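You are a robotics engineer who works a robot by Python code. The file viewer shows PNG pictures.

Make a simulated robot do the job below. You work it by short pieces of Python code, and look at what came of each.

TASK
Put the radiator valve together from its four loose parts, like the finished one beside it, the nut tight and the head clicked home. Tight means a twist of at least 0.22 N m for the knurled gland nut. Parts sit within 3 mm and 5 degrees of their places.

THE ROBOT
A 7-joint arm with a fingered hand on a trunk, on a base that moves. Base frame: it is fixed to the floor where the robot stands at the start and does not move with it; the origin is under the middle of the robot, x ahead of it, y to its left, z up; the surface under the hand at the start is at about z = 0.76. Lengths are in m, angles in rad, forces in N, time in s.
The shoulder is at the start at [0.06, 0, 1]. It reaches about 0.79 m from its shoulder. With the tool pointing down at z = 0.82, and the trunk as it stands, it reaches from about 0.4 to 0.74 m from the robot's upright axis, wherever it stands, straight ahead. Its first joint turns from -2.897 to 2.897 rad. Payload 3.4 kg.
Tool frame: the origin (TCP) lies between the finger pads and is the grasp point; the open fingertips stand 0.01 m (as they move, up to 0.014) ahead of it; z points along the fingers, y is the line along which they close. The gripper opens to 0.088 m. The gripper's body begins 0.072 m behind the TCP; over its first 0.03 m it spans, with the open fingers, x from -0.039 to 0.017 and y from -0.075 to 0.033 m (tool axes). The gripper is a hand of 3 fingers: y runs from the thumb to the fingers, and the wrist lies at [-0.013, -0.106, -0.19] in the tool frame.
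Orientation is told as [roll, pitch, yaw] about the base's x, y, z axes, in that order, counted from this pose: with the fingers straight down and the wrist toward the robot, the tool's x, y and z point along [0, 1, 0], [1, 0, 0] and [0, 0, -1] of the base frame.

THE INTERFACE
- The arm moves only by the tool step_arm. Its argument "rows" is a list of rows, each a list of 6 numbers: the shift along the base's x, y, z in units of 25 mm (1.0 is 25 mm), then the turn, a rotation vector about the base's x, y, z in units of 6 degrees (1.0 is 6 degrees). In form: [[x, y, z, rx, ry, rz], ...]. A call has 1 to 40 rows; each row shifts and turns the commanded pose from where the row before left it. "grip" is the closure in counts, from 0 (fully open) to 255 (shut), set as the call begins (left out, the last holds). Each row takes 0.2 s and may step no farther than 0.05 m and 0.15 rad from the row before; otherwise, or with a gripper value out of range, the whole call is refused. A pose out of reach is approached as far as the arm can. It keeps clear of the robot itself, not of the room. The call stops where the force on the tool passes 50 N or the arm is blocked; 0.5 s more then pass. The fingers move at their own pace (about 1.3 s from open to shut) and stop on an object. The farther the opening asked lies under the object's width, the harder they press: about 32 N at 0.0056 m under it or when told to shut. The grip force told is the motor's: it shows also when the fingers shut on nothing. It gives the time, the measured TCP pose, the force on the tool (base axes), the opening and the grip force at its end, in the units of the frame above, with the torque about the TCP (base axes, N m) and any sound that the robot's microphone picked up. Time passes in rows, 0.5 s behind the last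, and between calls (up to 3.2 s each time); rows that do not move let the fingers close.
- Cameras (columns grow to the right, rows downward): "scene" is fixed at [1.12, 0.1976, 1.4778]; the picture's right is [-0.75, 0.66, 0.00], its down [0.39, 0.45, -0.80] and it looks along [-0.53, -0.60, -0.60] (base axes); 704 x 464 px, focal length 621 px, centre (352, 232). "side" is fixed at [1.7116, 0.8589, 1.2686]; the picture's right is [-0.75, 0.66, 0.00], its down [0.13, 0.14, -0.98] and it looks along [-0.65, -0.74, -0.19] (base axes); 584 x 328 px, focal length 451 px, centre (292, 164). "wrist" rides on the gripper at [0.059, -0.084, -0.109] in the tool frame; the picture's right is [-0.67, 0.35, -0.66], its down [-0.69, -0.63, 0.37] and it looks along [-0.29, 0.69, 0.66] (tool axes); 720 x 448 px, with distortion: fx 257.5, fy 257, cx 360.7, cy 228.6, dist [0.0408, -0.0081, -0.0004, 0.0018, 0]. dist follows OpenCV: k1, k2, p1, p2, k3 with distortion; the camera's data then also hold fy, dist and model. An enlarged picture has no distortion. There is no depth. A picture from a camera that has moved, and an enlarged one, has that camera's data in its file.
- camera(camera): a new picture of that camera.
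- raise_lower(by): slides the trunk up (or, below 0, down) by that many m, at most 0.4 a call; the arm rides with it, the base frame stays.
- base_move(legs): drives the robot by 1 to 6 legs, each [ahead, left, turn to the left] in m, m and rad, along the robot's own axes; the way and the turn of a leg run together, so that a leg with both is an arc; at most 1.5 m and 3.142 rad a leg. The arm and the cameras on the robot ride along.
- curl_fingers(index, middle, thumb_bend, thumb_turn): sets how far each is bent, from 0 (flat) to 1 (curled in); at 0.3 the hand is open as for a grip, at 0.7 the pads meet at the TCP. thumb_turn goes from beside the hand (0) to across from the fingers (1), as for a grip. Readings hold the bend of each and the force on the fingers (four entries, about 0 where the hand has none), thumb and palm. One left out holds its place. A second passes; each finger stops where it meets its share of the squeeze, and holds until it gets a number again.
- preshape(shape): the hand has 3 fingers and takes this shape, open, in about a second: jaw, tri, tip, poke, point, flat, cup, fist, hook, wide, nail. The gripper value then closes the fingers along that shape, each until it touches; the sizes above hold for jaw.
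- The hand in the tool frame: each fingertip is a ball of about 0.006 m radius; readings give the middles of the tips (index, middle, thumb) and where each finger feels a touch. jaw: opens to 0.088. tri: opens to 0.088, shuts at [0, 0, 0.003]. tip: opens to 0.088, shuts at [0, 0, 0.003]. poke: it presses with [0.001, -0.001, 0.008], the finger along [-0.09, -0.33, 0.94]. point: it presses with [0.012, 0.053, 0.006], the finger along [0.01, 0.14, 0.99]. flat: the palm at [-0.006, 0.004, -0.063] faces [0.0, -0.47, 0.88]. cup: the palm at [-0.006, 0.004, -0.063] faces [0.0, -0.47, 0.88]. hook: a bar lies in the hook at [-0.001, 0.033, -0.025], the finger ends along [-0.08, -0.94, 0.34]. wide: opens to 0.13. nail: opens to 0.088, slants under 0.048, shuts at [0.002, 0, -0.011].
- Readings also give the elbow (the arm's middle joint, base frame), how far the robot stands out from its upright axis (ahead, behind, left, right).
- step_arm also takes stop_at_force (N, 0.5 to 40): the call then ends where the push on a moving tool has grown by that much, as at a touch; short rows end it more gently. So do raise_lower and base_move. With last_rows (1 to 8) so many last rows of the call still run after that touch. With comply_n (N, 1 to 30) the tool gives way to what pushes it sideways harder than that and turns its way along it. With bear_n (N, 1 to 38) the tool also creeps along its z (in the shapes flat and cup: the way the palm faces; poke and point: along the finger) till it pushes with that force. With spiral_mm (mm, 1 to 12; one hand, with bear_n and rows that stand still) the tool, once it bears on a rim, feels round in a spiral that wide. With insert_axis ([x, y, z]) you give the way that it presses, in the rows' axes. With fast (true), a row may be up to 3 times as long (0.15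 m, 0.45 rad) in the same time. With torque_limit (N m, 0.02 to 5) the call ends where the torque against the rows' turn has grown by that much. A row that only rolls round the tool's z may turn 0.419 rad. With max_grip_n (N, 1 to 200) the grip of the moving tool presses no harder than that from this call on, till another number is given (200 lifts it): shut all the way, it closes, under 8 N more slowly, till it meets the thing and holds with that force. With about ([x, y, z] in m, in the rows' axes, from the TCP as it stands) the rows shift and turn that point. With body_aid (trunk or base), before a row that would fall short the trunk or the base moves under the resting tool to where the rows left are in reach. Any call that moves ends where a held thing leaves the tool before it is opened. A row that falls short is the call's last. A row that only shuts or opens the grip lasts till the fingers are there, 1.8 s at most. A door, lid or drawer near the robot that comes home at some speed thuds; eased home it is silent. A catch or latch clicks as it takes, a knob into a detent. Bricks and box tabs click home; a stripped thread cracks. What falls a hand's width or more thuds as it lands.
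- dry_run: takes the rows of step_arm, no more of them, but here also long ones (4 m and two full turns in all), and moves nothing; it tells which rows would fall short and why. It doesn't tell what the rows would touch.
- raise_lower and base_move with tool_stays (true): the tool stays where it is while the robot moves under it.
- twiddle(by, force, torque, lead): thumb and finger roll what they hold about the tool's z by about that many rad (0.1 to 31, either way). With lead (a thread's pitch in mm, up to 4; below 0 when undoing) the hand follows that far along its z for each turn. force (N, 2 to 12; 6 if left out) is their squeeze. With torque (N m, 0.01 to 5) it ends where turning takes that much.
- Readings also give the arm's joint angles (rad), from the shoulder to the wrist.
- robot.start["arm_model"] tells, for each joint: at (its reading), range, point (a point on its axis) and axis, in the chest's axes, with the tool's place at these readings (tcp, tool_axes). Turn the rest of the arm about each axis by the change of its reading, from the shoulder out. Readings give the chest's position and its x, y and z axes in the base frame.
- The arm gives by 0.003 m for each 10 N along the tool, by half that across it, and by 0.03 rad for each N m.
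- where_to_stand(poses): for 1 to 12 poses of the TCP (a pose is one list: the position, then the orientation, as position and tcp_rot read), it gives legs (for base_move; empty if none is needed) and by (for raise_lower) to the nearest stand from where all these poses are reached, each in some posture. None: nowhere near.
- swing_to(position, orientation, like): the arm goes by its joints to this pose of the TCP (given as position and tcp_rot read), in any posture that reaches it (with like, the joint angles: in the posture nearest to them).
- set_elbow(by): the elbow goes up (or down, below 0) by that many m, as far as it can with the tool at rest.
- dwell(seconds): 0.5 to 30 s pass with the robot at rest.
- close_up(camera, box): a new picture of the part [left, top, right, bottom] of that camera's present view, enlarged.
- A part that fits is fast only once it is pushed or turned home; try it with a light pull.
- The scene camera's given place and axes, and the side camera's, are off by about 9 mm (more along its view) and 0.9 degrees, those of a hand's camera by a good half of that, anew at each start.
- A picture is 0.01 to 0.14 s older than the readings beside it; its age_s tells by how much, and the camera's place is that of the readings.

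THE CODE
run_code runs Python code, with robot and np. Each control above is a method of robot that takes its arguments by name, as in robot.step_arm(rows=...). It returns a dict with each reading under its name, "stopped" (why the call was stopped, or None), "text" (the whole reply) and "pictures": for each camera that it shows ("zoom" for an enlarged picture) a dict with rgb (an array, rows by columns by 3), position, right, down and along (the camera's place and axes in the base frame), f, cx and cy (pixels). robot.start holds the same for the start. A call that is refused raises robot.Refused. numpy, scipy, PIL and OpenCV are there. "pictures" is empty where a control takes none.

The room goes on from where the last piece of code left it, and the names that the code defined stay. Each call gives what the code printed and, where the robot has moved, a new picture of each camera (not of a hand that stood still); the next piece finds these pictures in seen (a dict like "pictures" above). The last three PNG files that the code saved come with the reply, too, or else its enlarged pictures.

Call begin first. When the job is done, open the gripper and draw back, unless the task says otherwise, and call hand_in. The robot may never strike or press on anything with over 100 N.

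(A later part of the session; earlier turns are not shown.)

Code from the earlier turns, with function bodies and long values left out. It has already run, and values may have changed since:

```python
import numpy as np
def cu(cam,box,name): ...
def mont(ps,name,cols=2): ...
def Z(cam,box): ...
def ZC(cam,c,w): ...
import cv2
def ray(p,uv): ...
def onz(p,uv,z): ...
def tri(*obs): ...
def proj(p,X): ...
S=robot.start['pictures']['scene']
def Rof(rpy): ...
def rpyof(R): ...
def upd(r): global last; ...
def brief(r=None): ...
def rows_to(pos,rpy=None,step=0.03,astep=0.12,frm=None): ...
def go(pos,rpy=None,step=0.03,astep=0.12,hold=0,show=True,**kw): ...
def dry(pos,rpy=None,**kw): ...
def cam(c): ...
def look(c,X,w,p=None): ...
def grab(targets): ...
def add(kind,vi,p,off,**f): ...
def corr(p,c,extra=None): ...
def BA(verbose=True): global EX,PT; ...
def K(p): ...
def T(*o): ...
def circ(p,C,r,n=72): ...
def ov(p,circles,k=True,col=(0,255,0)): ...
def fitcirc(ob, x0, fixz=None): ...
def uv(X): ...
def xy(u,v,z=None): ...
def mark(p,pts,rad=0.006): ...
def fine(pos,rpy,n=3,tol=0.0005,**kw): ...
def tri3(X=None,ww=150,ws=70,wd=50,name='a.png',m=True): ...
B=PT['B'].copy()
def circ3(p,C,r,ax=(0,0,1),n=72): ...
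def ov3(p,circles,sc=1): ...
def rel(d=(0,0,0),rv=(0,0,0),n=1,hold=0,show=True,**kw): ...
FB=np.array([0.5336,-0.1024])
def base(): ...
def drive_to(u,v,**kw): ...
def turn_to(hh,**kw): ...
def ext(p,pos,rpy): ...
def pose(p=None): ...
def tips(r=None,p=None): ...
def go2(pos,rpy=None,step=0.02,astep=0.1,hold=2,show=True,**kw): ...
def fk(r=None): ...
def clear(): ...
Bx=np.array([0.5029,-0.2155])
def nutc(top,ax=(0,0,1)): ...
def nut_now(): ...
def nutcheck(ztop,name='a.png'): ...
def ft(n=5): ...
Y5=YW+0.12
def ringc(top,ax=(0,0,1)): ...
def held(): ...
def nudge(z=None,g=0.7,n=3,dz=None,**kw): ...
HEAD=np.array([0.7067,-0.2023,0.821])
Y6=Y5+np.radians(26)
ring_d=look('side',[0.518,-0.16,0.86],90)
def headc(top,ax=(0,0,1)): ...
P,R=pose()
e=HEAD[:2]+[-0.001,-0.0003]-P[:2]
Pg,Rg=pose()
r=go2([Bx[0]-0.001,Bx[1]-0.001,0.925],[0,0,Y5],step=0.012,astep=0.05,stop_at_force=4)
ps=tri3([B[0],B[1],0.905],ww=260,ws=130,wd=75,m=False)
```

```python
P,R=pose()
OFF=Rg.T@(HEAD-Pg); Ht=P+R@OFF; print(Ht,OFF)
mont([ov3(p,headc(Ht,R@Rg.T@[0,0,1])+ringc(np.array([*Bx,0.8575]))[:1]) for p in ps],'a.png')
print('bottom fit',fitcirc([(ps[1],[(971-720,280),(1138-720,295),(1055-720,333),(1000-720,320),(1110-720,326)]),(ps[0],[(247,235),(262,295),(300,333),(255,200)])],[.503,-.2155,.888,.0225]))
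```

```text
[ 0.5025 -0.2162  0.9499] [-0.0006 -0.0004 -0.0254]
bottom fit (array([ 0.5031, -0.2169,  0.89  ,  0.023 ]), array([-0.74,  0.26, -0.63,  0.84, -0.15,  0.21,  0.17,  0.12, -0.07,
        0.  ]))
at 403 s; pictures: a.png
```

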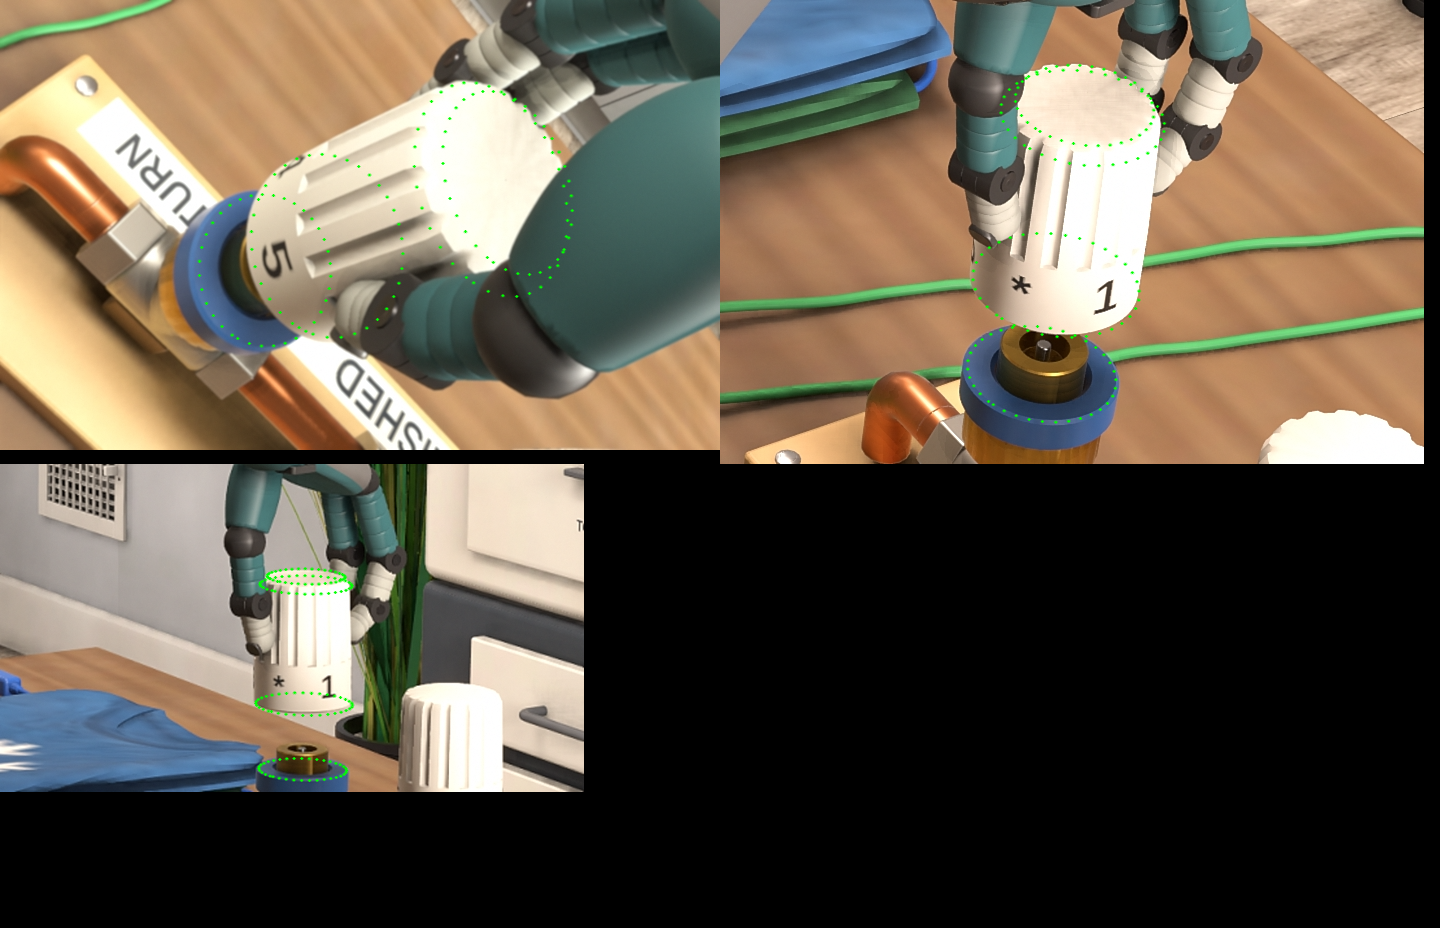

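```python
OFF=R.T@(np.array([0.5030,-0.2167,0.889])-P)
r=nudge(0.878,0.7,stop_at_force=3);r=nudge(0.872,0.5,stop_at_force=3)
ps=tri3([B[0],B[1],0.885],ww=220,ws=110,wd=65,m=False)
mont([ov3(p,headc(np.array([*Bx,held()[2]+0.061]))) for p in ps],'b.png')
for i in range(7):
    r=nudge(dz=-0.0025,g=0.2,n=3,stop_at_force=3)
    if r['stopped'] or r['mean force'][2]>1.5: break
print(r['text'])
ps=tri3([B[0],B[1],0.88],ww=220,ws=110,wd=65,m=False)
mont([ov3(p,headc(np.array([*Bx,held()[2]+0.061]))) for p in ps],'a.png')
```

```text
off mm [1.5 0.1] z 0.8786 [-0.02, 0.02, -0.94] None []
off mm [0.6 0.8] z 0.8734 [-0.21, -0.3, -1.15] None []
off mm [1.8 0.4] z 0.8696 [0.22, 0.02, -1.04] None []
off mm [1.4 0.9] z 0.8689 [0.24, 0.17, -1.19] None []
off mm [-0.3  0.6] z 0.8662 [0.46, -1.0, -0.44] None []
off mm [-0.2 -0.7] z 0.8642 [0.38, -0.45, 2.12] stopped in row 5: the force on the tool changed by as much as was asked; the commanded pose now lies on the row's line, as far along as the tool got []
t: 410.3
position: [0.5027, -0.2157, 0.9004]
tcp_rot: [-0.003, -0.005, 3.007]
ft_force: [0.1, 0.0, -0.9]
mean force: [0.38, -0.45, 2.12]
wrist_torque: [0.0, -0.01, -0.01]
gripper_width: 0.0315
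gripper_force: 21.2
shape: tri
bend: [0.55, 0.55, 0.55, 1.0]
finger forces: [10.7, 12.2, 0.0, 0.0, 22.5, 0.0]
fingertips: [[0.0071, 0.0217, 0.0034], [-0.0076, 0.0223, 0.0031], [0.0, -0.0255, 0.0022]]
touch: [[0.0059, 0.0197, 0.0044], [-0.0062, 0.0197, 0.0028], [-0.0007, -0.0232, 0.0035]]
joint angles: [-2.735, -0.827, -2.025, 1.227, -1.108, 0.949, 0.658]
elbow: [0.9053, -0.1212, 1.0885]
joints allow a turn about the tool's z of: [0.524, -1.047]
trunk travel left (down, up): [-0.395, 0.195]
robot x, y, heading: [1.1459, -0.226, 2.918]
stands out: [0.686, 0.27, 0.272, 0.279]
chest position: [1.1468, -0.2276, 0.9212]
chest axes: [[-0.9758, 0.2188, -0.0001], [-0.2188, -0.9758, -0.0006], [-0.0002, -0.0005, 1.0]]
stopped in row 5: the force on the tool changed by as much as was asked; the commanded pose now lies on the row's line, as far along as the tool got
at 410 s; pictures: scene, wrist, side, b.png, a.png
```

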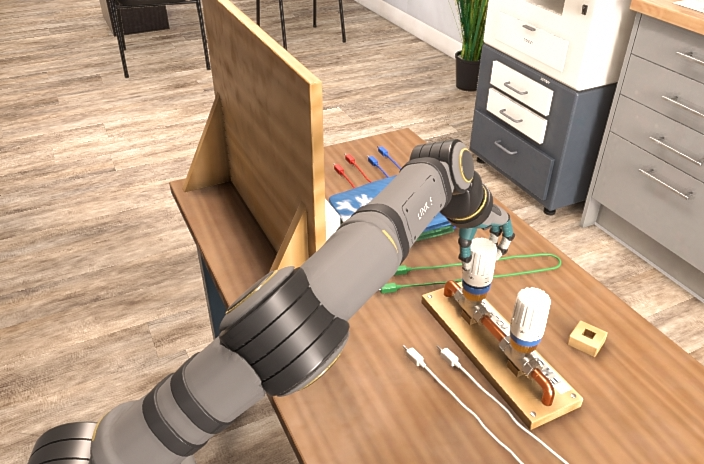

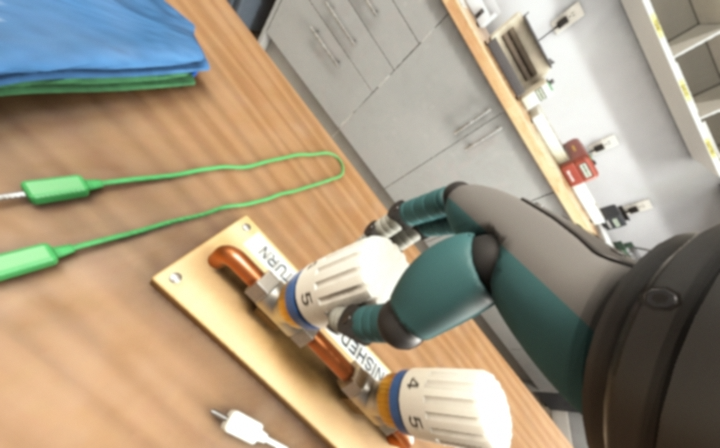

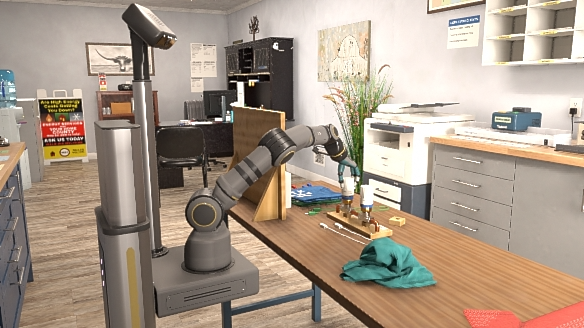

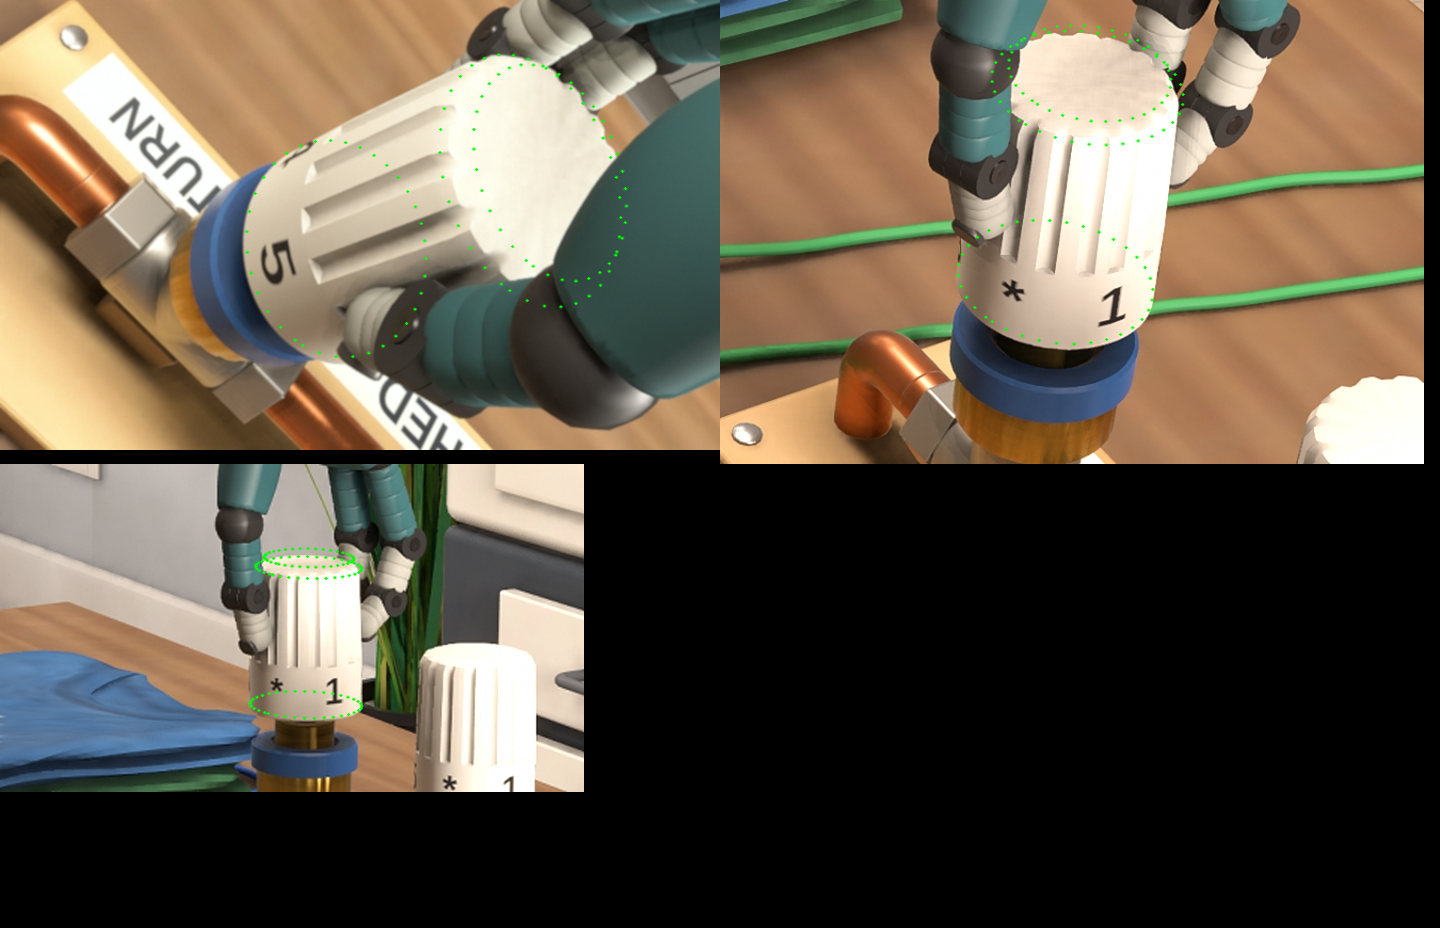

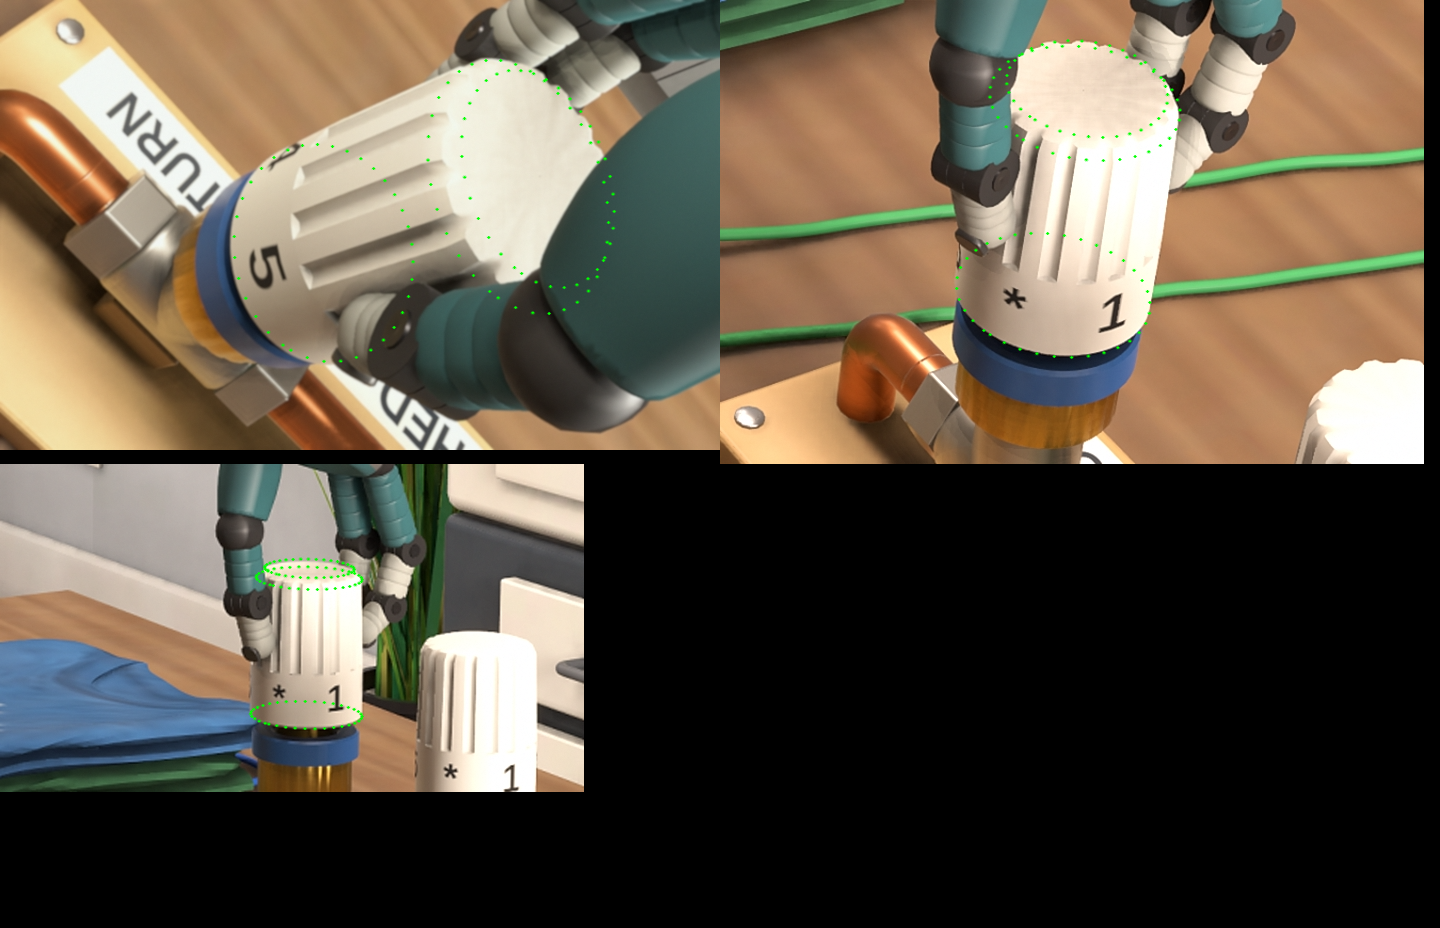

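```python
r=rel(n=3,grip=255,max_grip_n=30,show=False)
for i in range(12):
    r=rel([0,0,-0.0012],n=2,hold=2,stop_at_force=15,show=False)
    h=held();snd=[l for l in r['text'].split('\n') if 'sound' in l or 'click' in l or 'hear' in l]
    print(i,np.round((h[:2]-Bx)*1000,1),round(h[2],4),r.get('mean force',r['ft_force']),r['wrist_torque'],r['stopped'],snd)
    if snd or r['stopped'] or r['mean force'][2]>20: break
print(r['text'])
ps=tri3([B[0],B[1],0.88],ww=220,ws=110,wd=65,m=False)
mont([ov3(p,headc(np.array([*Bx,0.9195]))) for p in ps],'a.png')
```

```text
0 [-0.8 -0.7] 0.8645 [0.62, -0.25, 0.35] [-0.01, -0.01, 0.02] None []
1 [0.2 0.3] 0.8643 [-1.01, -0.11, 2.11] [0.0, 0.04, 0.04] None []
2 [0.5 0.5] 0.8637 [0.42, -0.07, 5.64] [-0.01, -0.01, 0.0] None []
3 [-0.4 -0.5] 0.8633 [-0.85, -0.28, 6.68] [0.03, 0.02, 0.03] None []
4 [ 0.4 -0.4] 0.8607 [-0.82, 0.31, 8.01] [0.05, 0.03, 0.01] None []
5 [ 0.1 -0.5] 0.8605 [0.36, -0.05, 8.48] [0.01, -0.03, -0.04] None []
6 [-1.3 -1.1] 0.8608 [-0.18, -0.08, 9.81] [0.01, 0.0, 0.02] None []
7 [-0.3 -1.8] 0.8604 [-1.31, 0.23, 10.79] [0.01, 0.04, -0.04] None []
8 [ 0.8 -1. ] 0.8583 [0.36, 0.57, 9.8] [0.02, -0.03, 0.01] None ['heard: snap']
t: 420.5
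position: [0.5025, -0.2155, 0.8937]
tcp_rot: [-0.004, -0.009, 3.007]
ft_force: [-1.2, 0.5, 10.9]
mean force: [0.36, 0.57, 9.8]
wrist_torque: [0.02, -0.03, 0.01]
gripper_width: 0.03
gripper_force: 30.0
shape: tri
bend: [0.55, 0.56, 0.55, 1.0]
finger forces: [14.0, 17.6, 0.0, 0.0, 31.1, 0.0]
fingertips: [[0.0075, 0.0218, 0.0034], [-0.0068, 0.0215, 0.003], [-0.0008, -0.0258, 0.0023]]
touch: [[0.0071, 0.0185, 0.0035], [-0.0062, 0.0189, 0.0035], [-0.0002, -0.0223, 0.0019]]
joint angles: [-2.733, -0.833, -2.032, 1.243, -1.121, 0.93, 0.674]
elbow: [0.9058, -0.122, 1.0868]
joints allow a turn about the tool's z of: [0.524, -1.047]
trunk travel left (down, up): [-0.395, 0.195]
robot x, y, heading: [1.1459, -0.226, 2.918]
stands out: [0.686, 0.27, 0.272, 0.279]
chest position: [1.1477, -0.2276, 0.9213]
chest axes: [[-0.9758, 0.2188, 0.0009], [-0.2188, -0.9758, -0.0003], [0.0008, -0.0005, 1.0]]
heard: snap
at 421 s; pictures: scene, wrist, side, a.png
```

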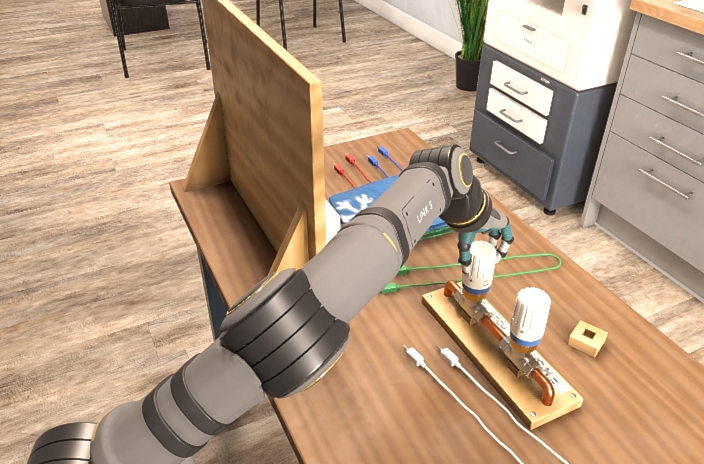

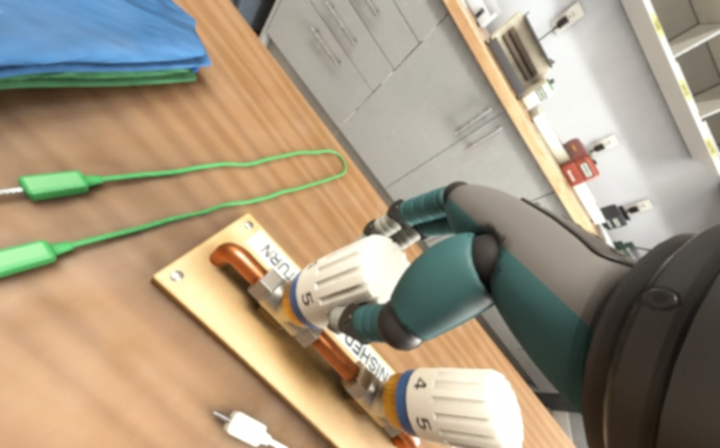

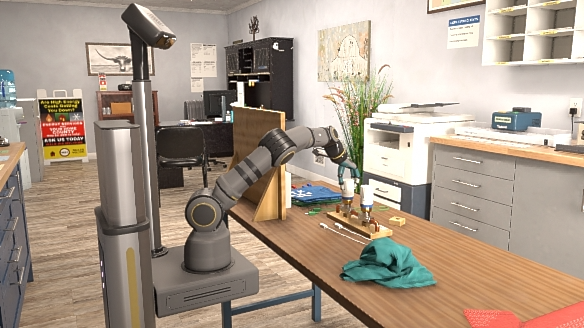

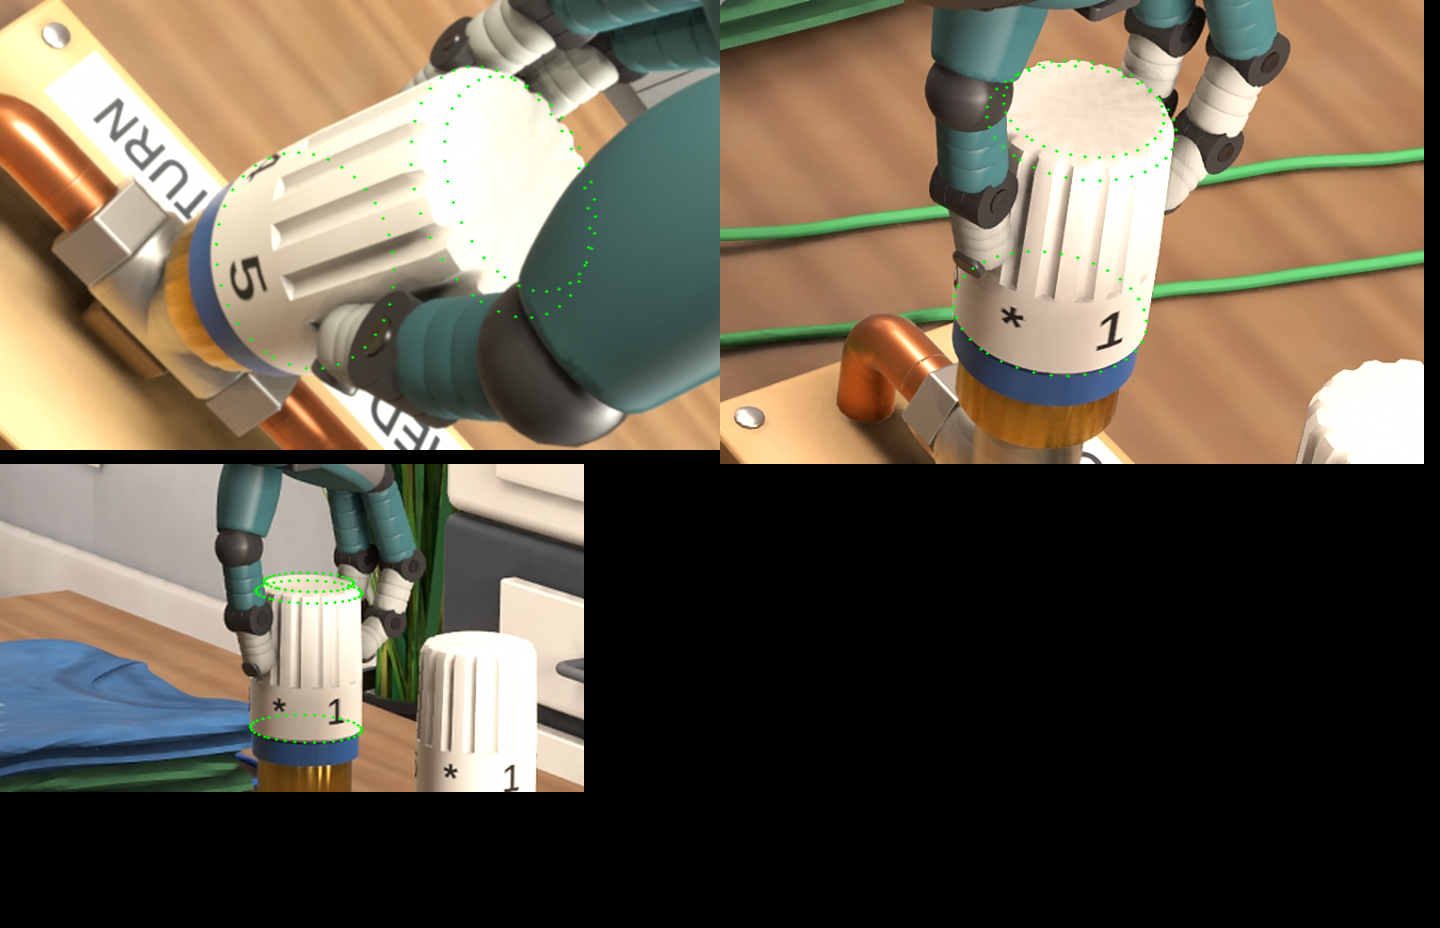

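```python
def st(r):
    h=held();snd=[l for l in r['text'].split('\n') if 'heard' in l]
    print(np.round((h[:2]-Bx)*1000,1),round(h[2],4),r.get('mean force',r['ft_force']),r['stopped'],snd);return r
for i in range(2):
    r=st(rel([0,0,-0.001],n=2,hold=3,show=False))
print('unload / pull')
for i in range(14):
    r=st(rel([0,0,0.0008],n=2,hold=3,show=False))
    if r['mean force'][2]<-3.0: break
ps=tri3([B[0],B[1],0.88],ww=220,ws=110,wd=65,m=False)
mont([ov3(p,headc(np.array([*Bx,0.9195]))) for p in ps],'a.png')
```

```text
[ 0.7 -0.9] 0.8581 [0.06, 0.74, 11.37] None []
[ 0.8 -0.9] 0.8581 [-1.45, 0.99, 11.69] None []
unload / pull
[-0.4 -1.2] 0.8566 [-1.48, -0.37, 11.32] None []
[-0.4 -1.2] 0.8567 [-1.95, 1.19, 11.59] None []
[-0.3 -1.2] 0.8568 [-3.33, -0.01, 9.78] None []
[-0.1 -0.2] 0.8579 [-1.19, -0.11, 6.56] None []
[ 0.3 -0.2] 0.8586 [0.36, -0.01, 5.64] None []
[ 0.2 -0.2] 0.8587 [1.75, 0.13, 4.11] None []
[ 0.3 -0.3] 0.8588 [-0.15, 1.08, 2.2] None []
[ 0.5 -0.2] 0.8588 [-2.03, 0.18, 1.42] None []
[-0.5  0.1] 0.8584 [-0.31, 2.22, 0.05] None []
[-0.5  0.1] 0.8585 [0.68, 2.13, -1.25] None []
[-0.6  0.3] 0.8588 [1.7, 2.06, -3.84] None []
at 435 s; pictures: scene, wrist, side, a.png
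```

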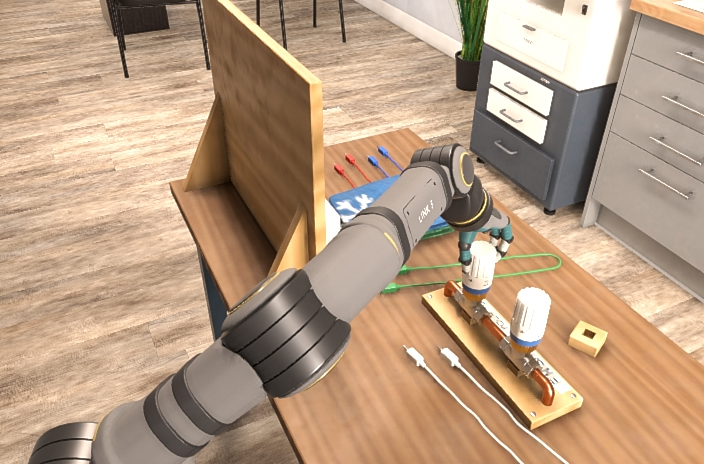

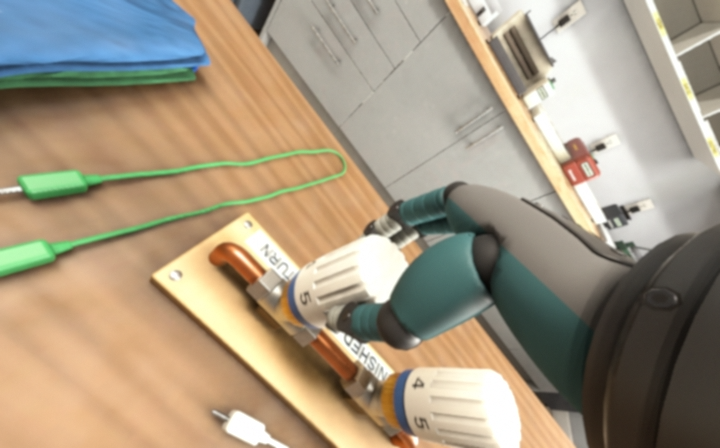

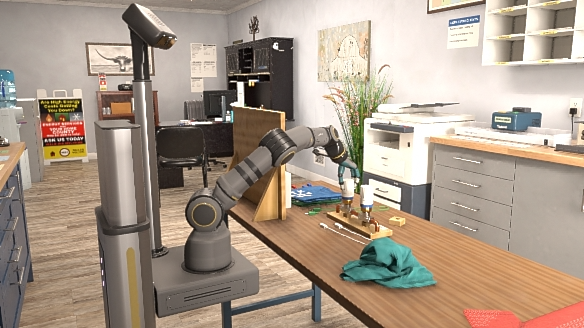

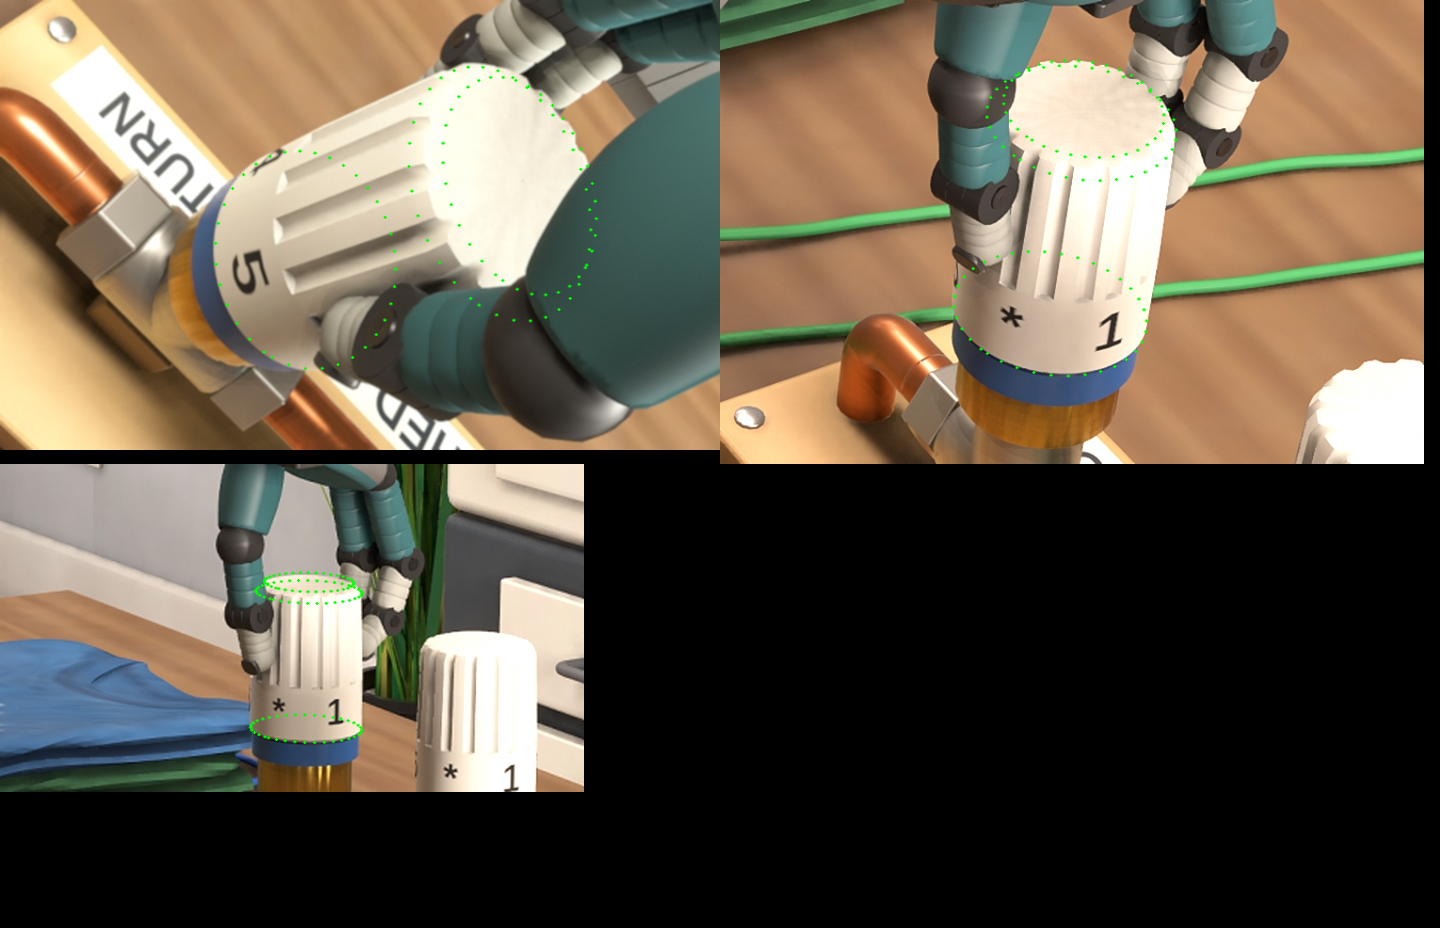

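```python
r=st(rel([0,0,-0.002],n=2,hold=3,show=False))
r=rel(n=4,grip=40,show=False);print(r['gripper_width'],r['finger forces'],[l for l in r['text'].split('\n') if 'heard' in l])
r=rel([0,0,0.075],n=8,hold=1,stop_at_force=4,show=False);print(r['stopped'],pose()[0])
r=go2(xy(0.70,-0.03,1.0),[0,0,Y5+0.1],step=0.02,grip=0);clear()
a=look('side',[0.518,-0.16,0.865],85);b=look('scene',[0.518,-0.16,0.865],170);c=look('wrist',[0.518,-0.16,0.865],260)
cs=headc(np.array([*Bx,0.9195]))+headc(np.array([*FB,0.9195]))
mont([cv2.resize(a['rgb'],None,fx=2,fy=2,interpolation=cv2.INTER_CUBIC),ov3(a,cs,2)],'a.png',cols=1)
mont([b,c],'b.png')
```

```text
[ 0.6 -1.1] 0.8579 [1.49, 2.27, 0.28] None []
0.0754 [0.0, 0.1, 0.0, 0.1, 0.0, 0.1] []
None [ 0.5015 -0.217   0.969 ]
est [ 0.67   -0.2058  0.9977] [-0.0017 -0.005   3.1001] err mm [ 0.5  0.9 -2.3] F [0.19, -0.22, -0.09] stop None
elbow uv [1.0586 0.1798 1.1544] wrist uv [0.8009 0.0061 1.1867] tcp [ 0.6994 -0.0291  0.9973] link-axis to stand [0.447 0.467 0.401 0.216 0.2   0.177] q [-1.681, -0.522, -1.129, 1.805, -0.771, 0.993, 0.517]
at 445 s; pictures: scene, wrist, side, a.png, b.png
```

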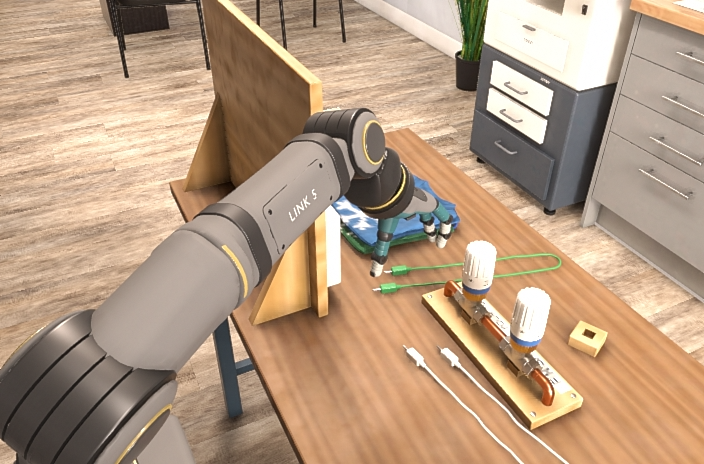

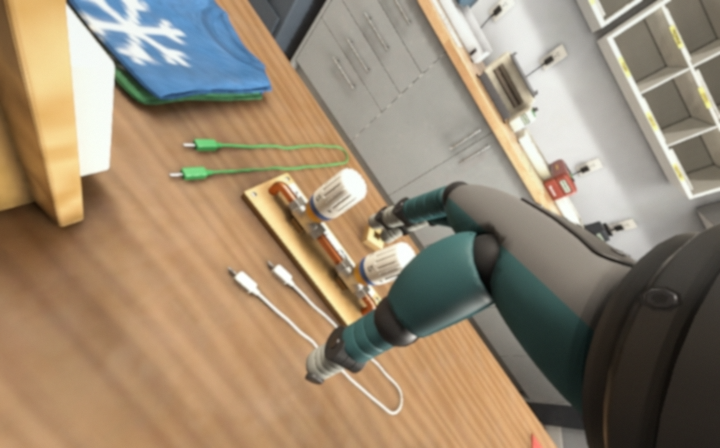

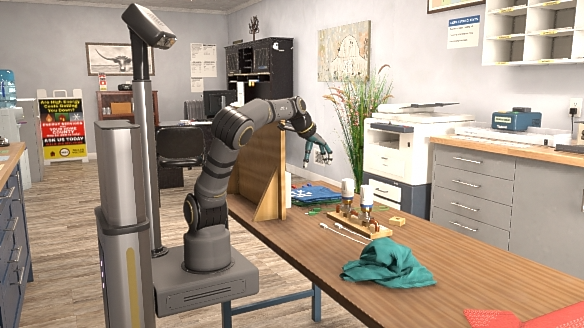

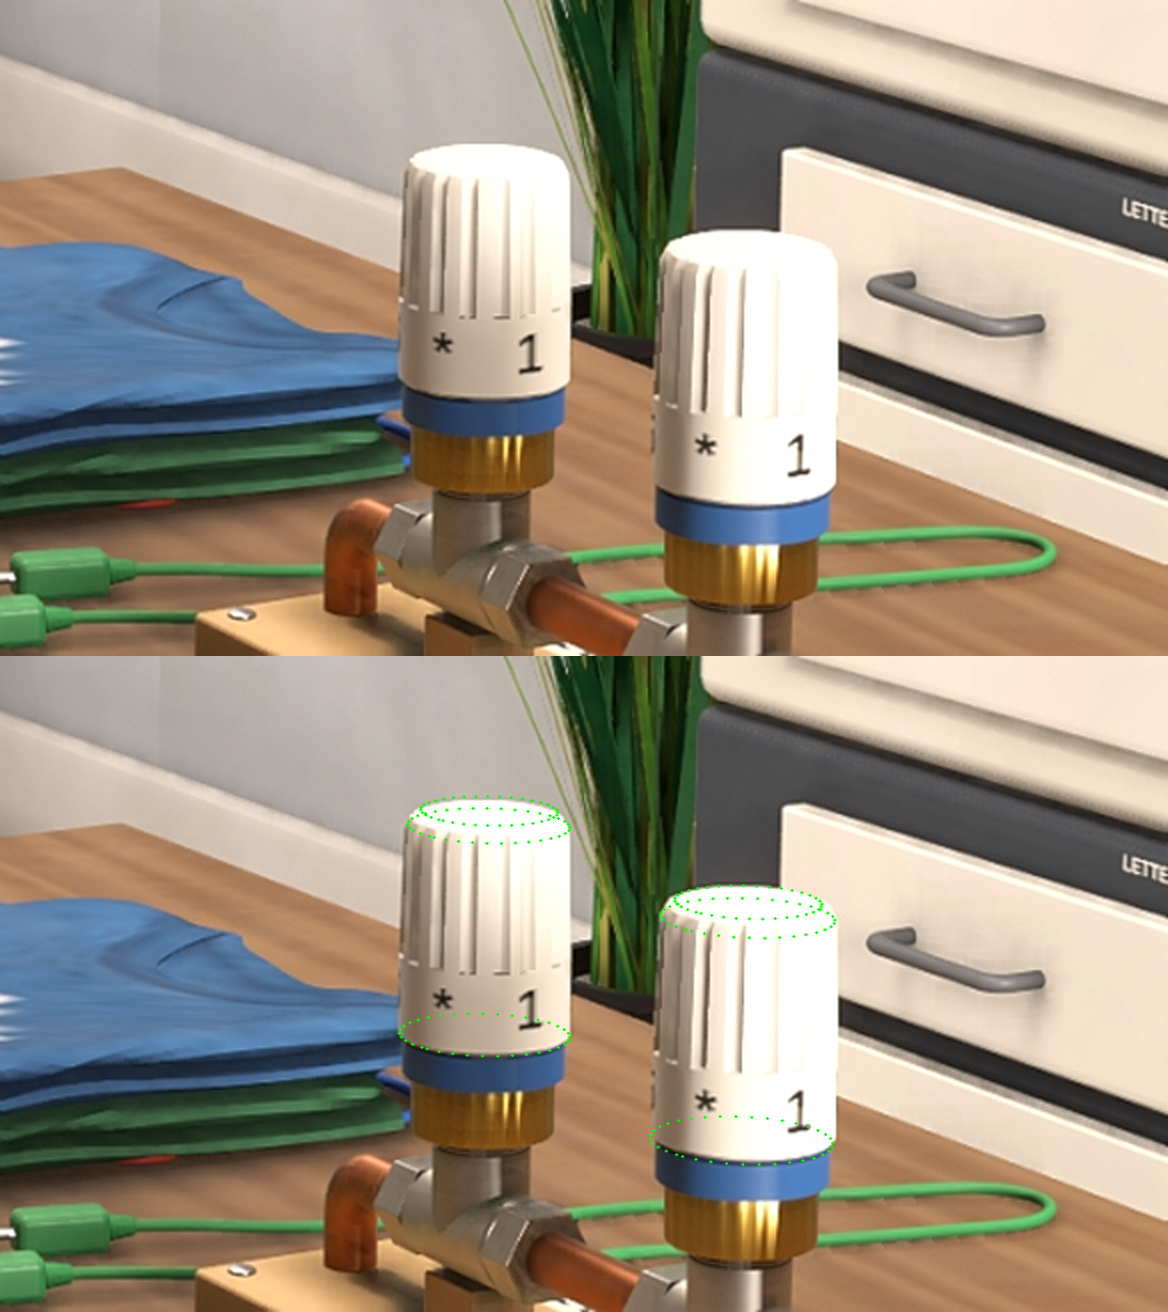

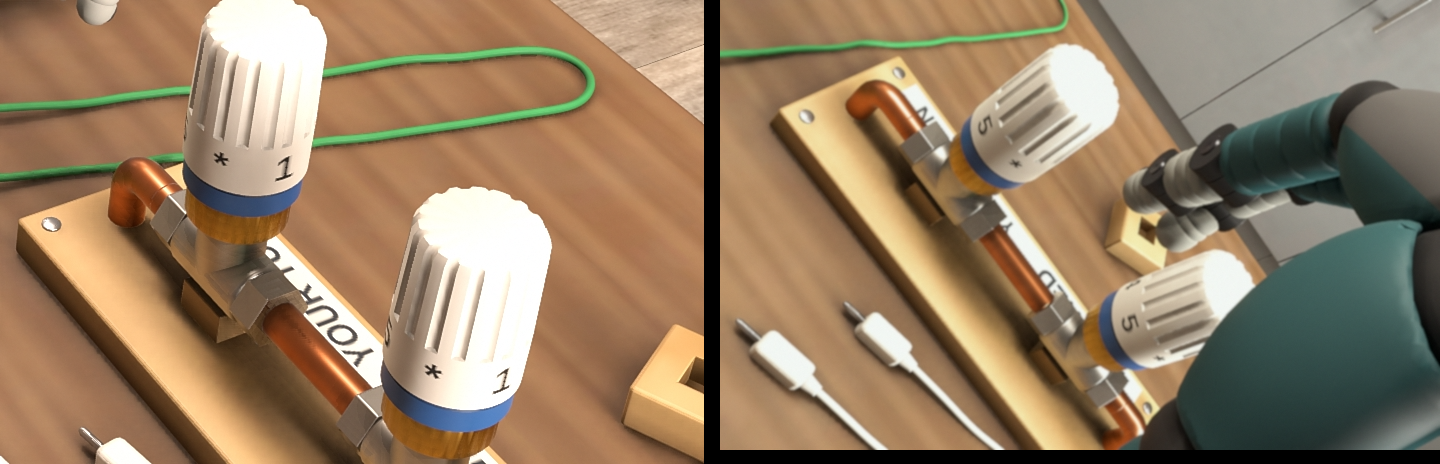

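```python
drive_to(1.31,0.0)
r=upd(robot.dwell(seconds=2))
s=cam('scene');d=cam('side')
df=np.abs(cv2.GaussianBlur(s['rgb'],(5,5),0).astype(int)-cv2.GaussianBlur(S['rgb'],(5,5),0).astype(int)).max(2)
mont([S['rgb'],s['rgb'],np.dstack([np.clip(df*3,0,255).astype(np.uint8)]*3),look('side',[0.518,-0.16,0.85],130)],'a.png')
print(r['text'])
```

```text
base uv [1.3116 0.0011] h-TH 3.1695634000431663 stop None out [0.537, 0.272, 0.278, 0.276]
t: 448.2
position: [0.7895, -0.3074, 0.9987]
tcp_rot: [-0.002, -0.003, 3.094]
ft_force: [0.2, -0.2, 0.0]
mean force: [0.1, 0.12, 0.0]
wrist_torque: [0.0, -0.01, 0.03]
gripper_width: 0.0879
gripper_force: 0.1
shape: tri
bend: [0.3, 0.3, 0.33, 0.97]
finger forces: [0.0, 0.0, 0.0, 0.1, 0.0, 0.0]
fingertips: [[0.0061, 0.0486, 0.0018], [-0.0072, 0.0506, 0.003], [-0.0002, -0.0503, 0.0004]]
joint angles: [-1.684, -0.52, -1.134, 1.801, -0.771, 0.991, 0.515]
elbow: [1.1891, -0.1979, 1.1553]
trunk travel left (down, up): [-0.395, 0.195]
robot x, y, heading: [1.2687, -0.3317, 2.913]
stands out: [0.536, 0.272, 0.278, 0.276]
chest position: [1.2681, -0.3322, 0.9225]
chest axes: [[-0.9744, 0.2247, 0.0004], [-0.2247, -0.9744, -0.0004], [0.0003, -0.0005, 1.0]]
at 448 s; pictures: scene, wrist, side, a.png
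```

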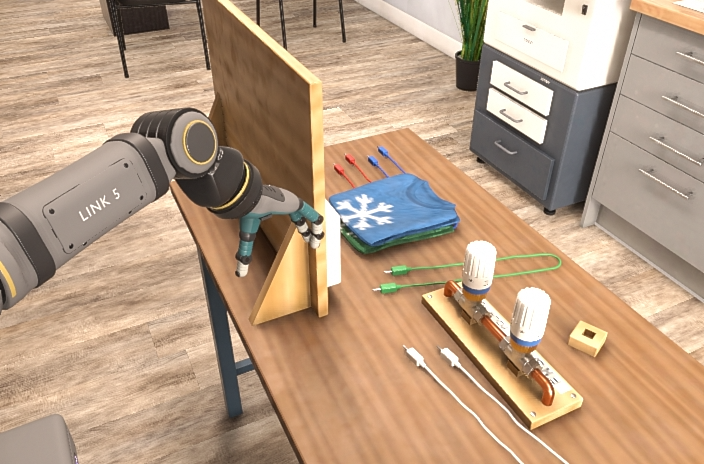

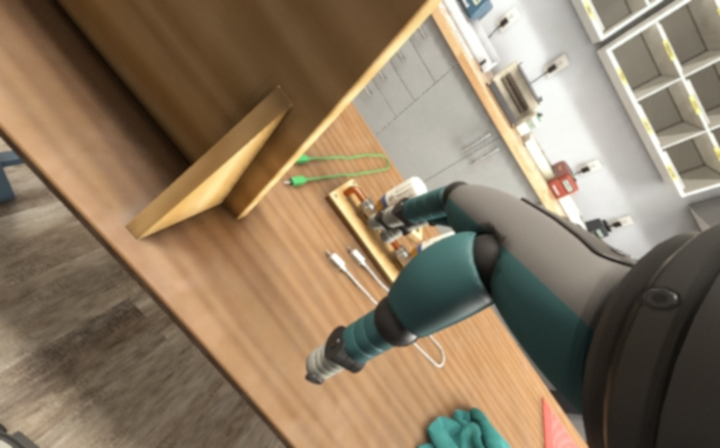

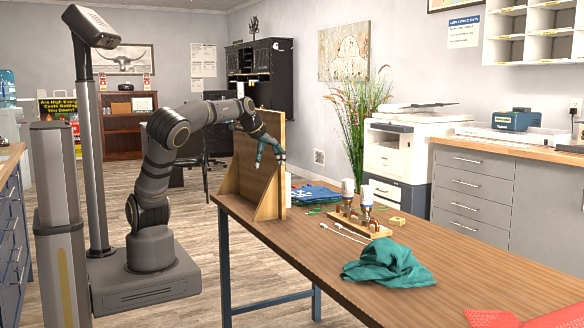

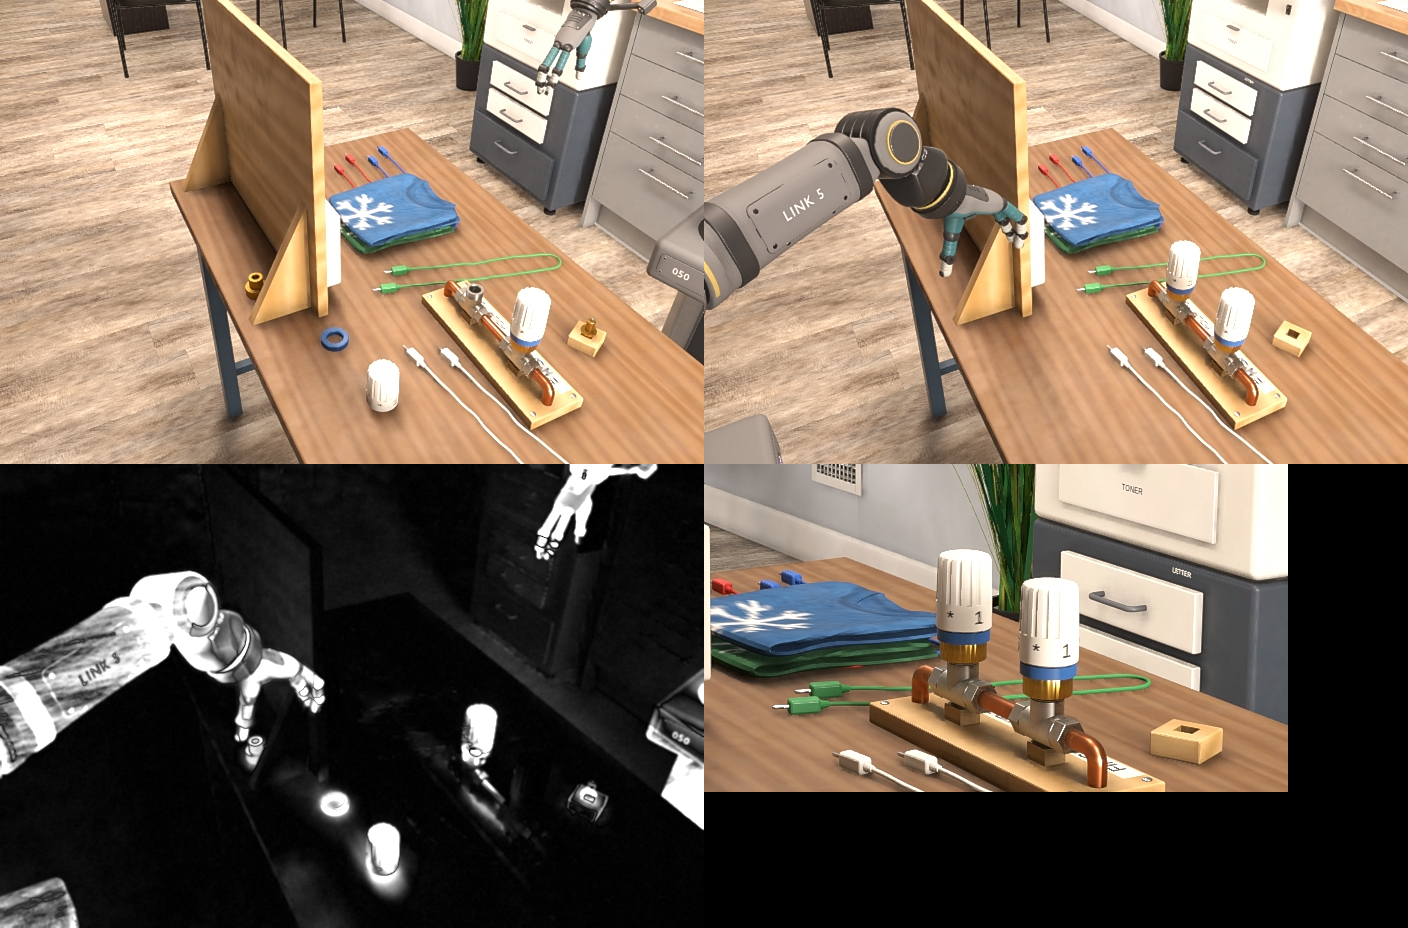

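Request:
hand_in()

```text
Handed in.
```

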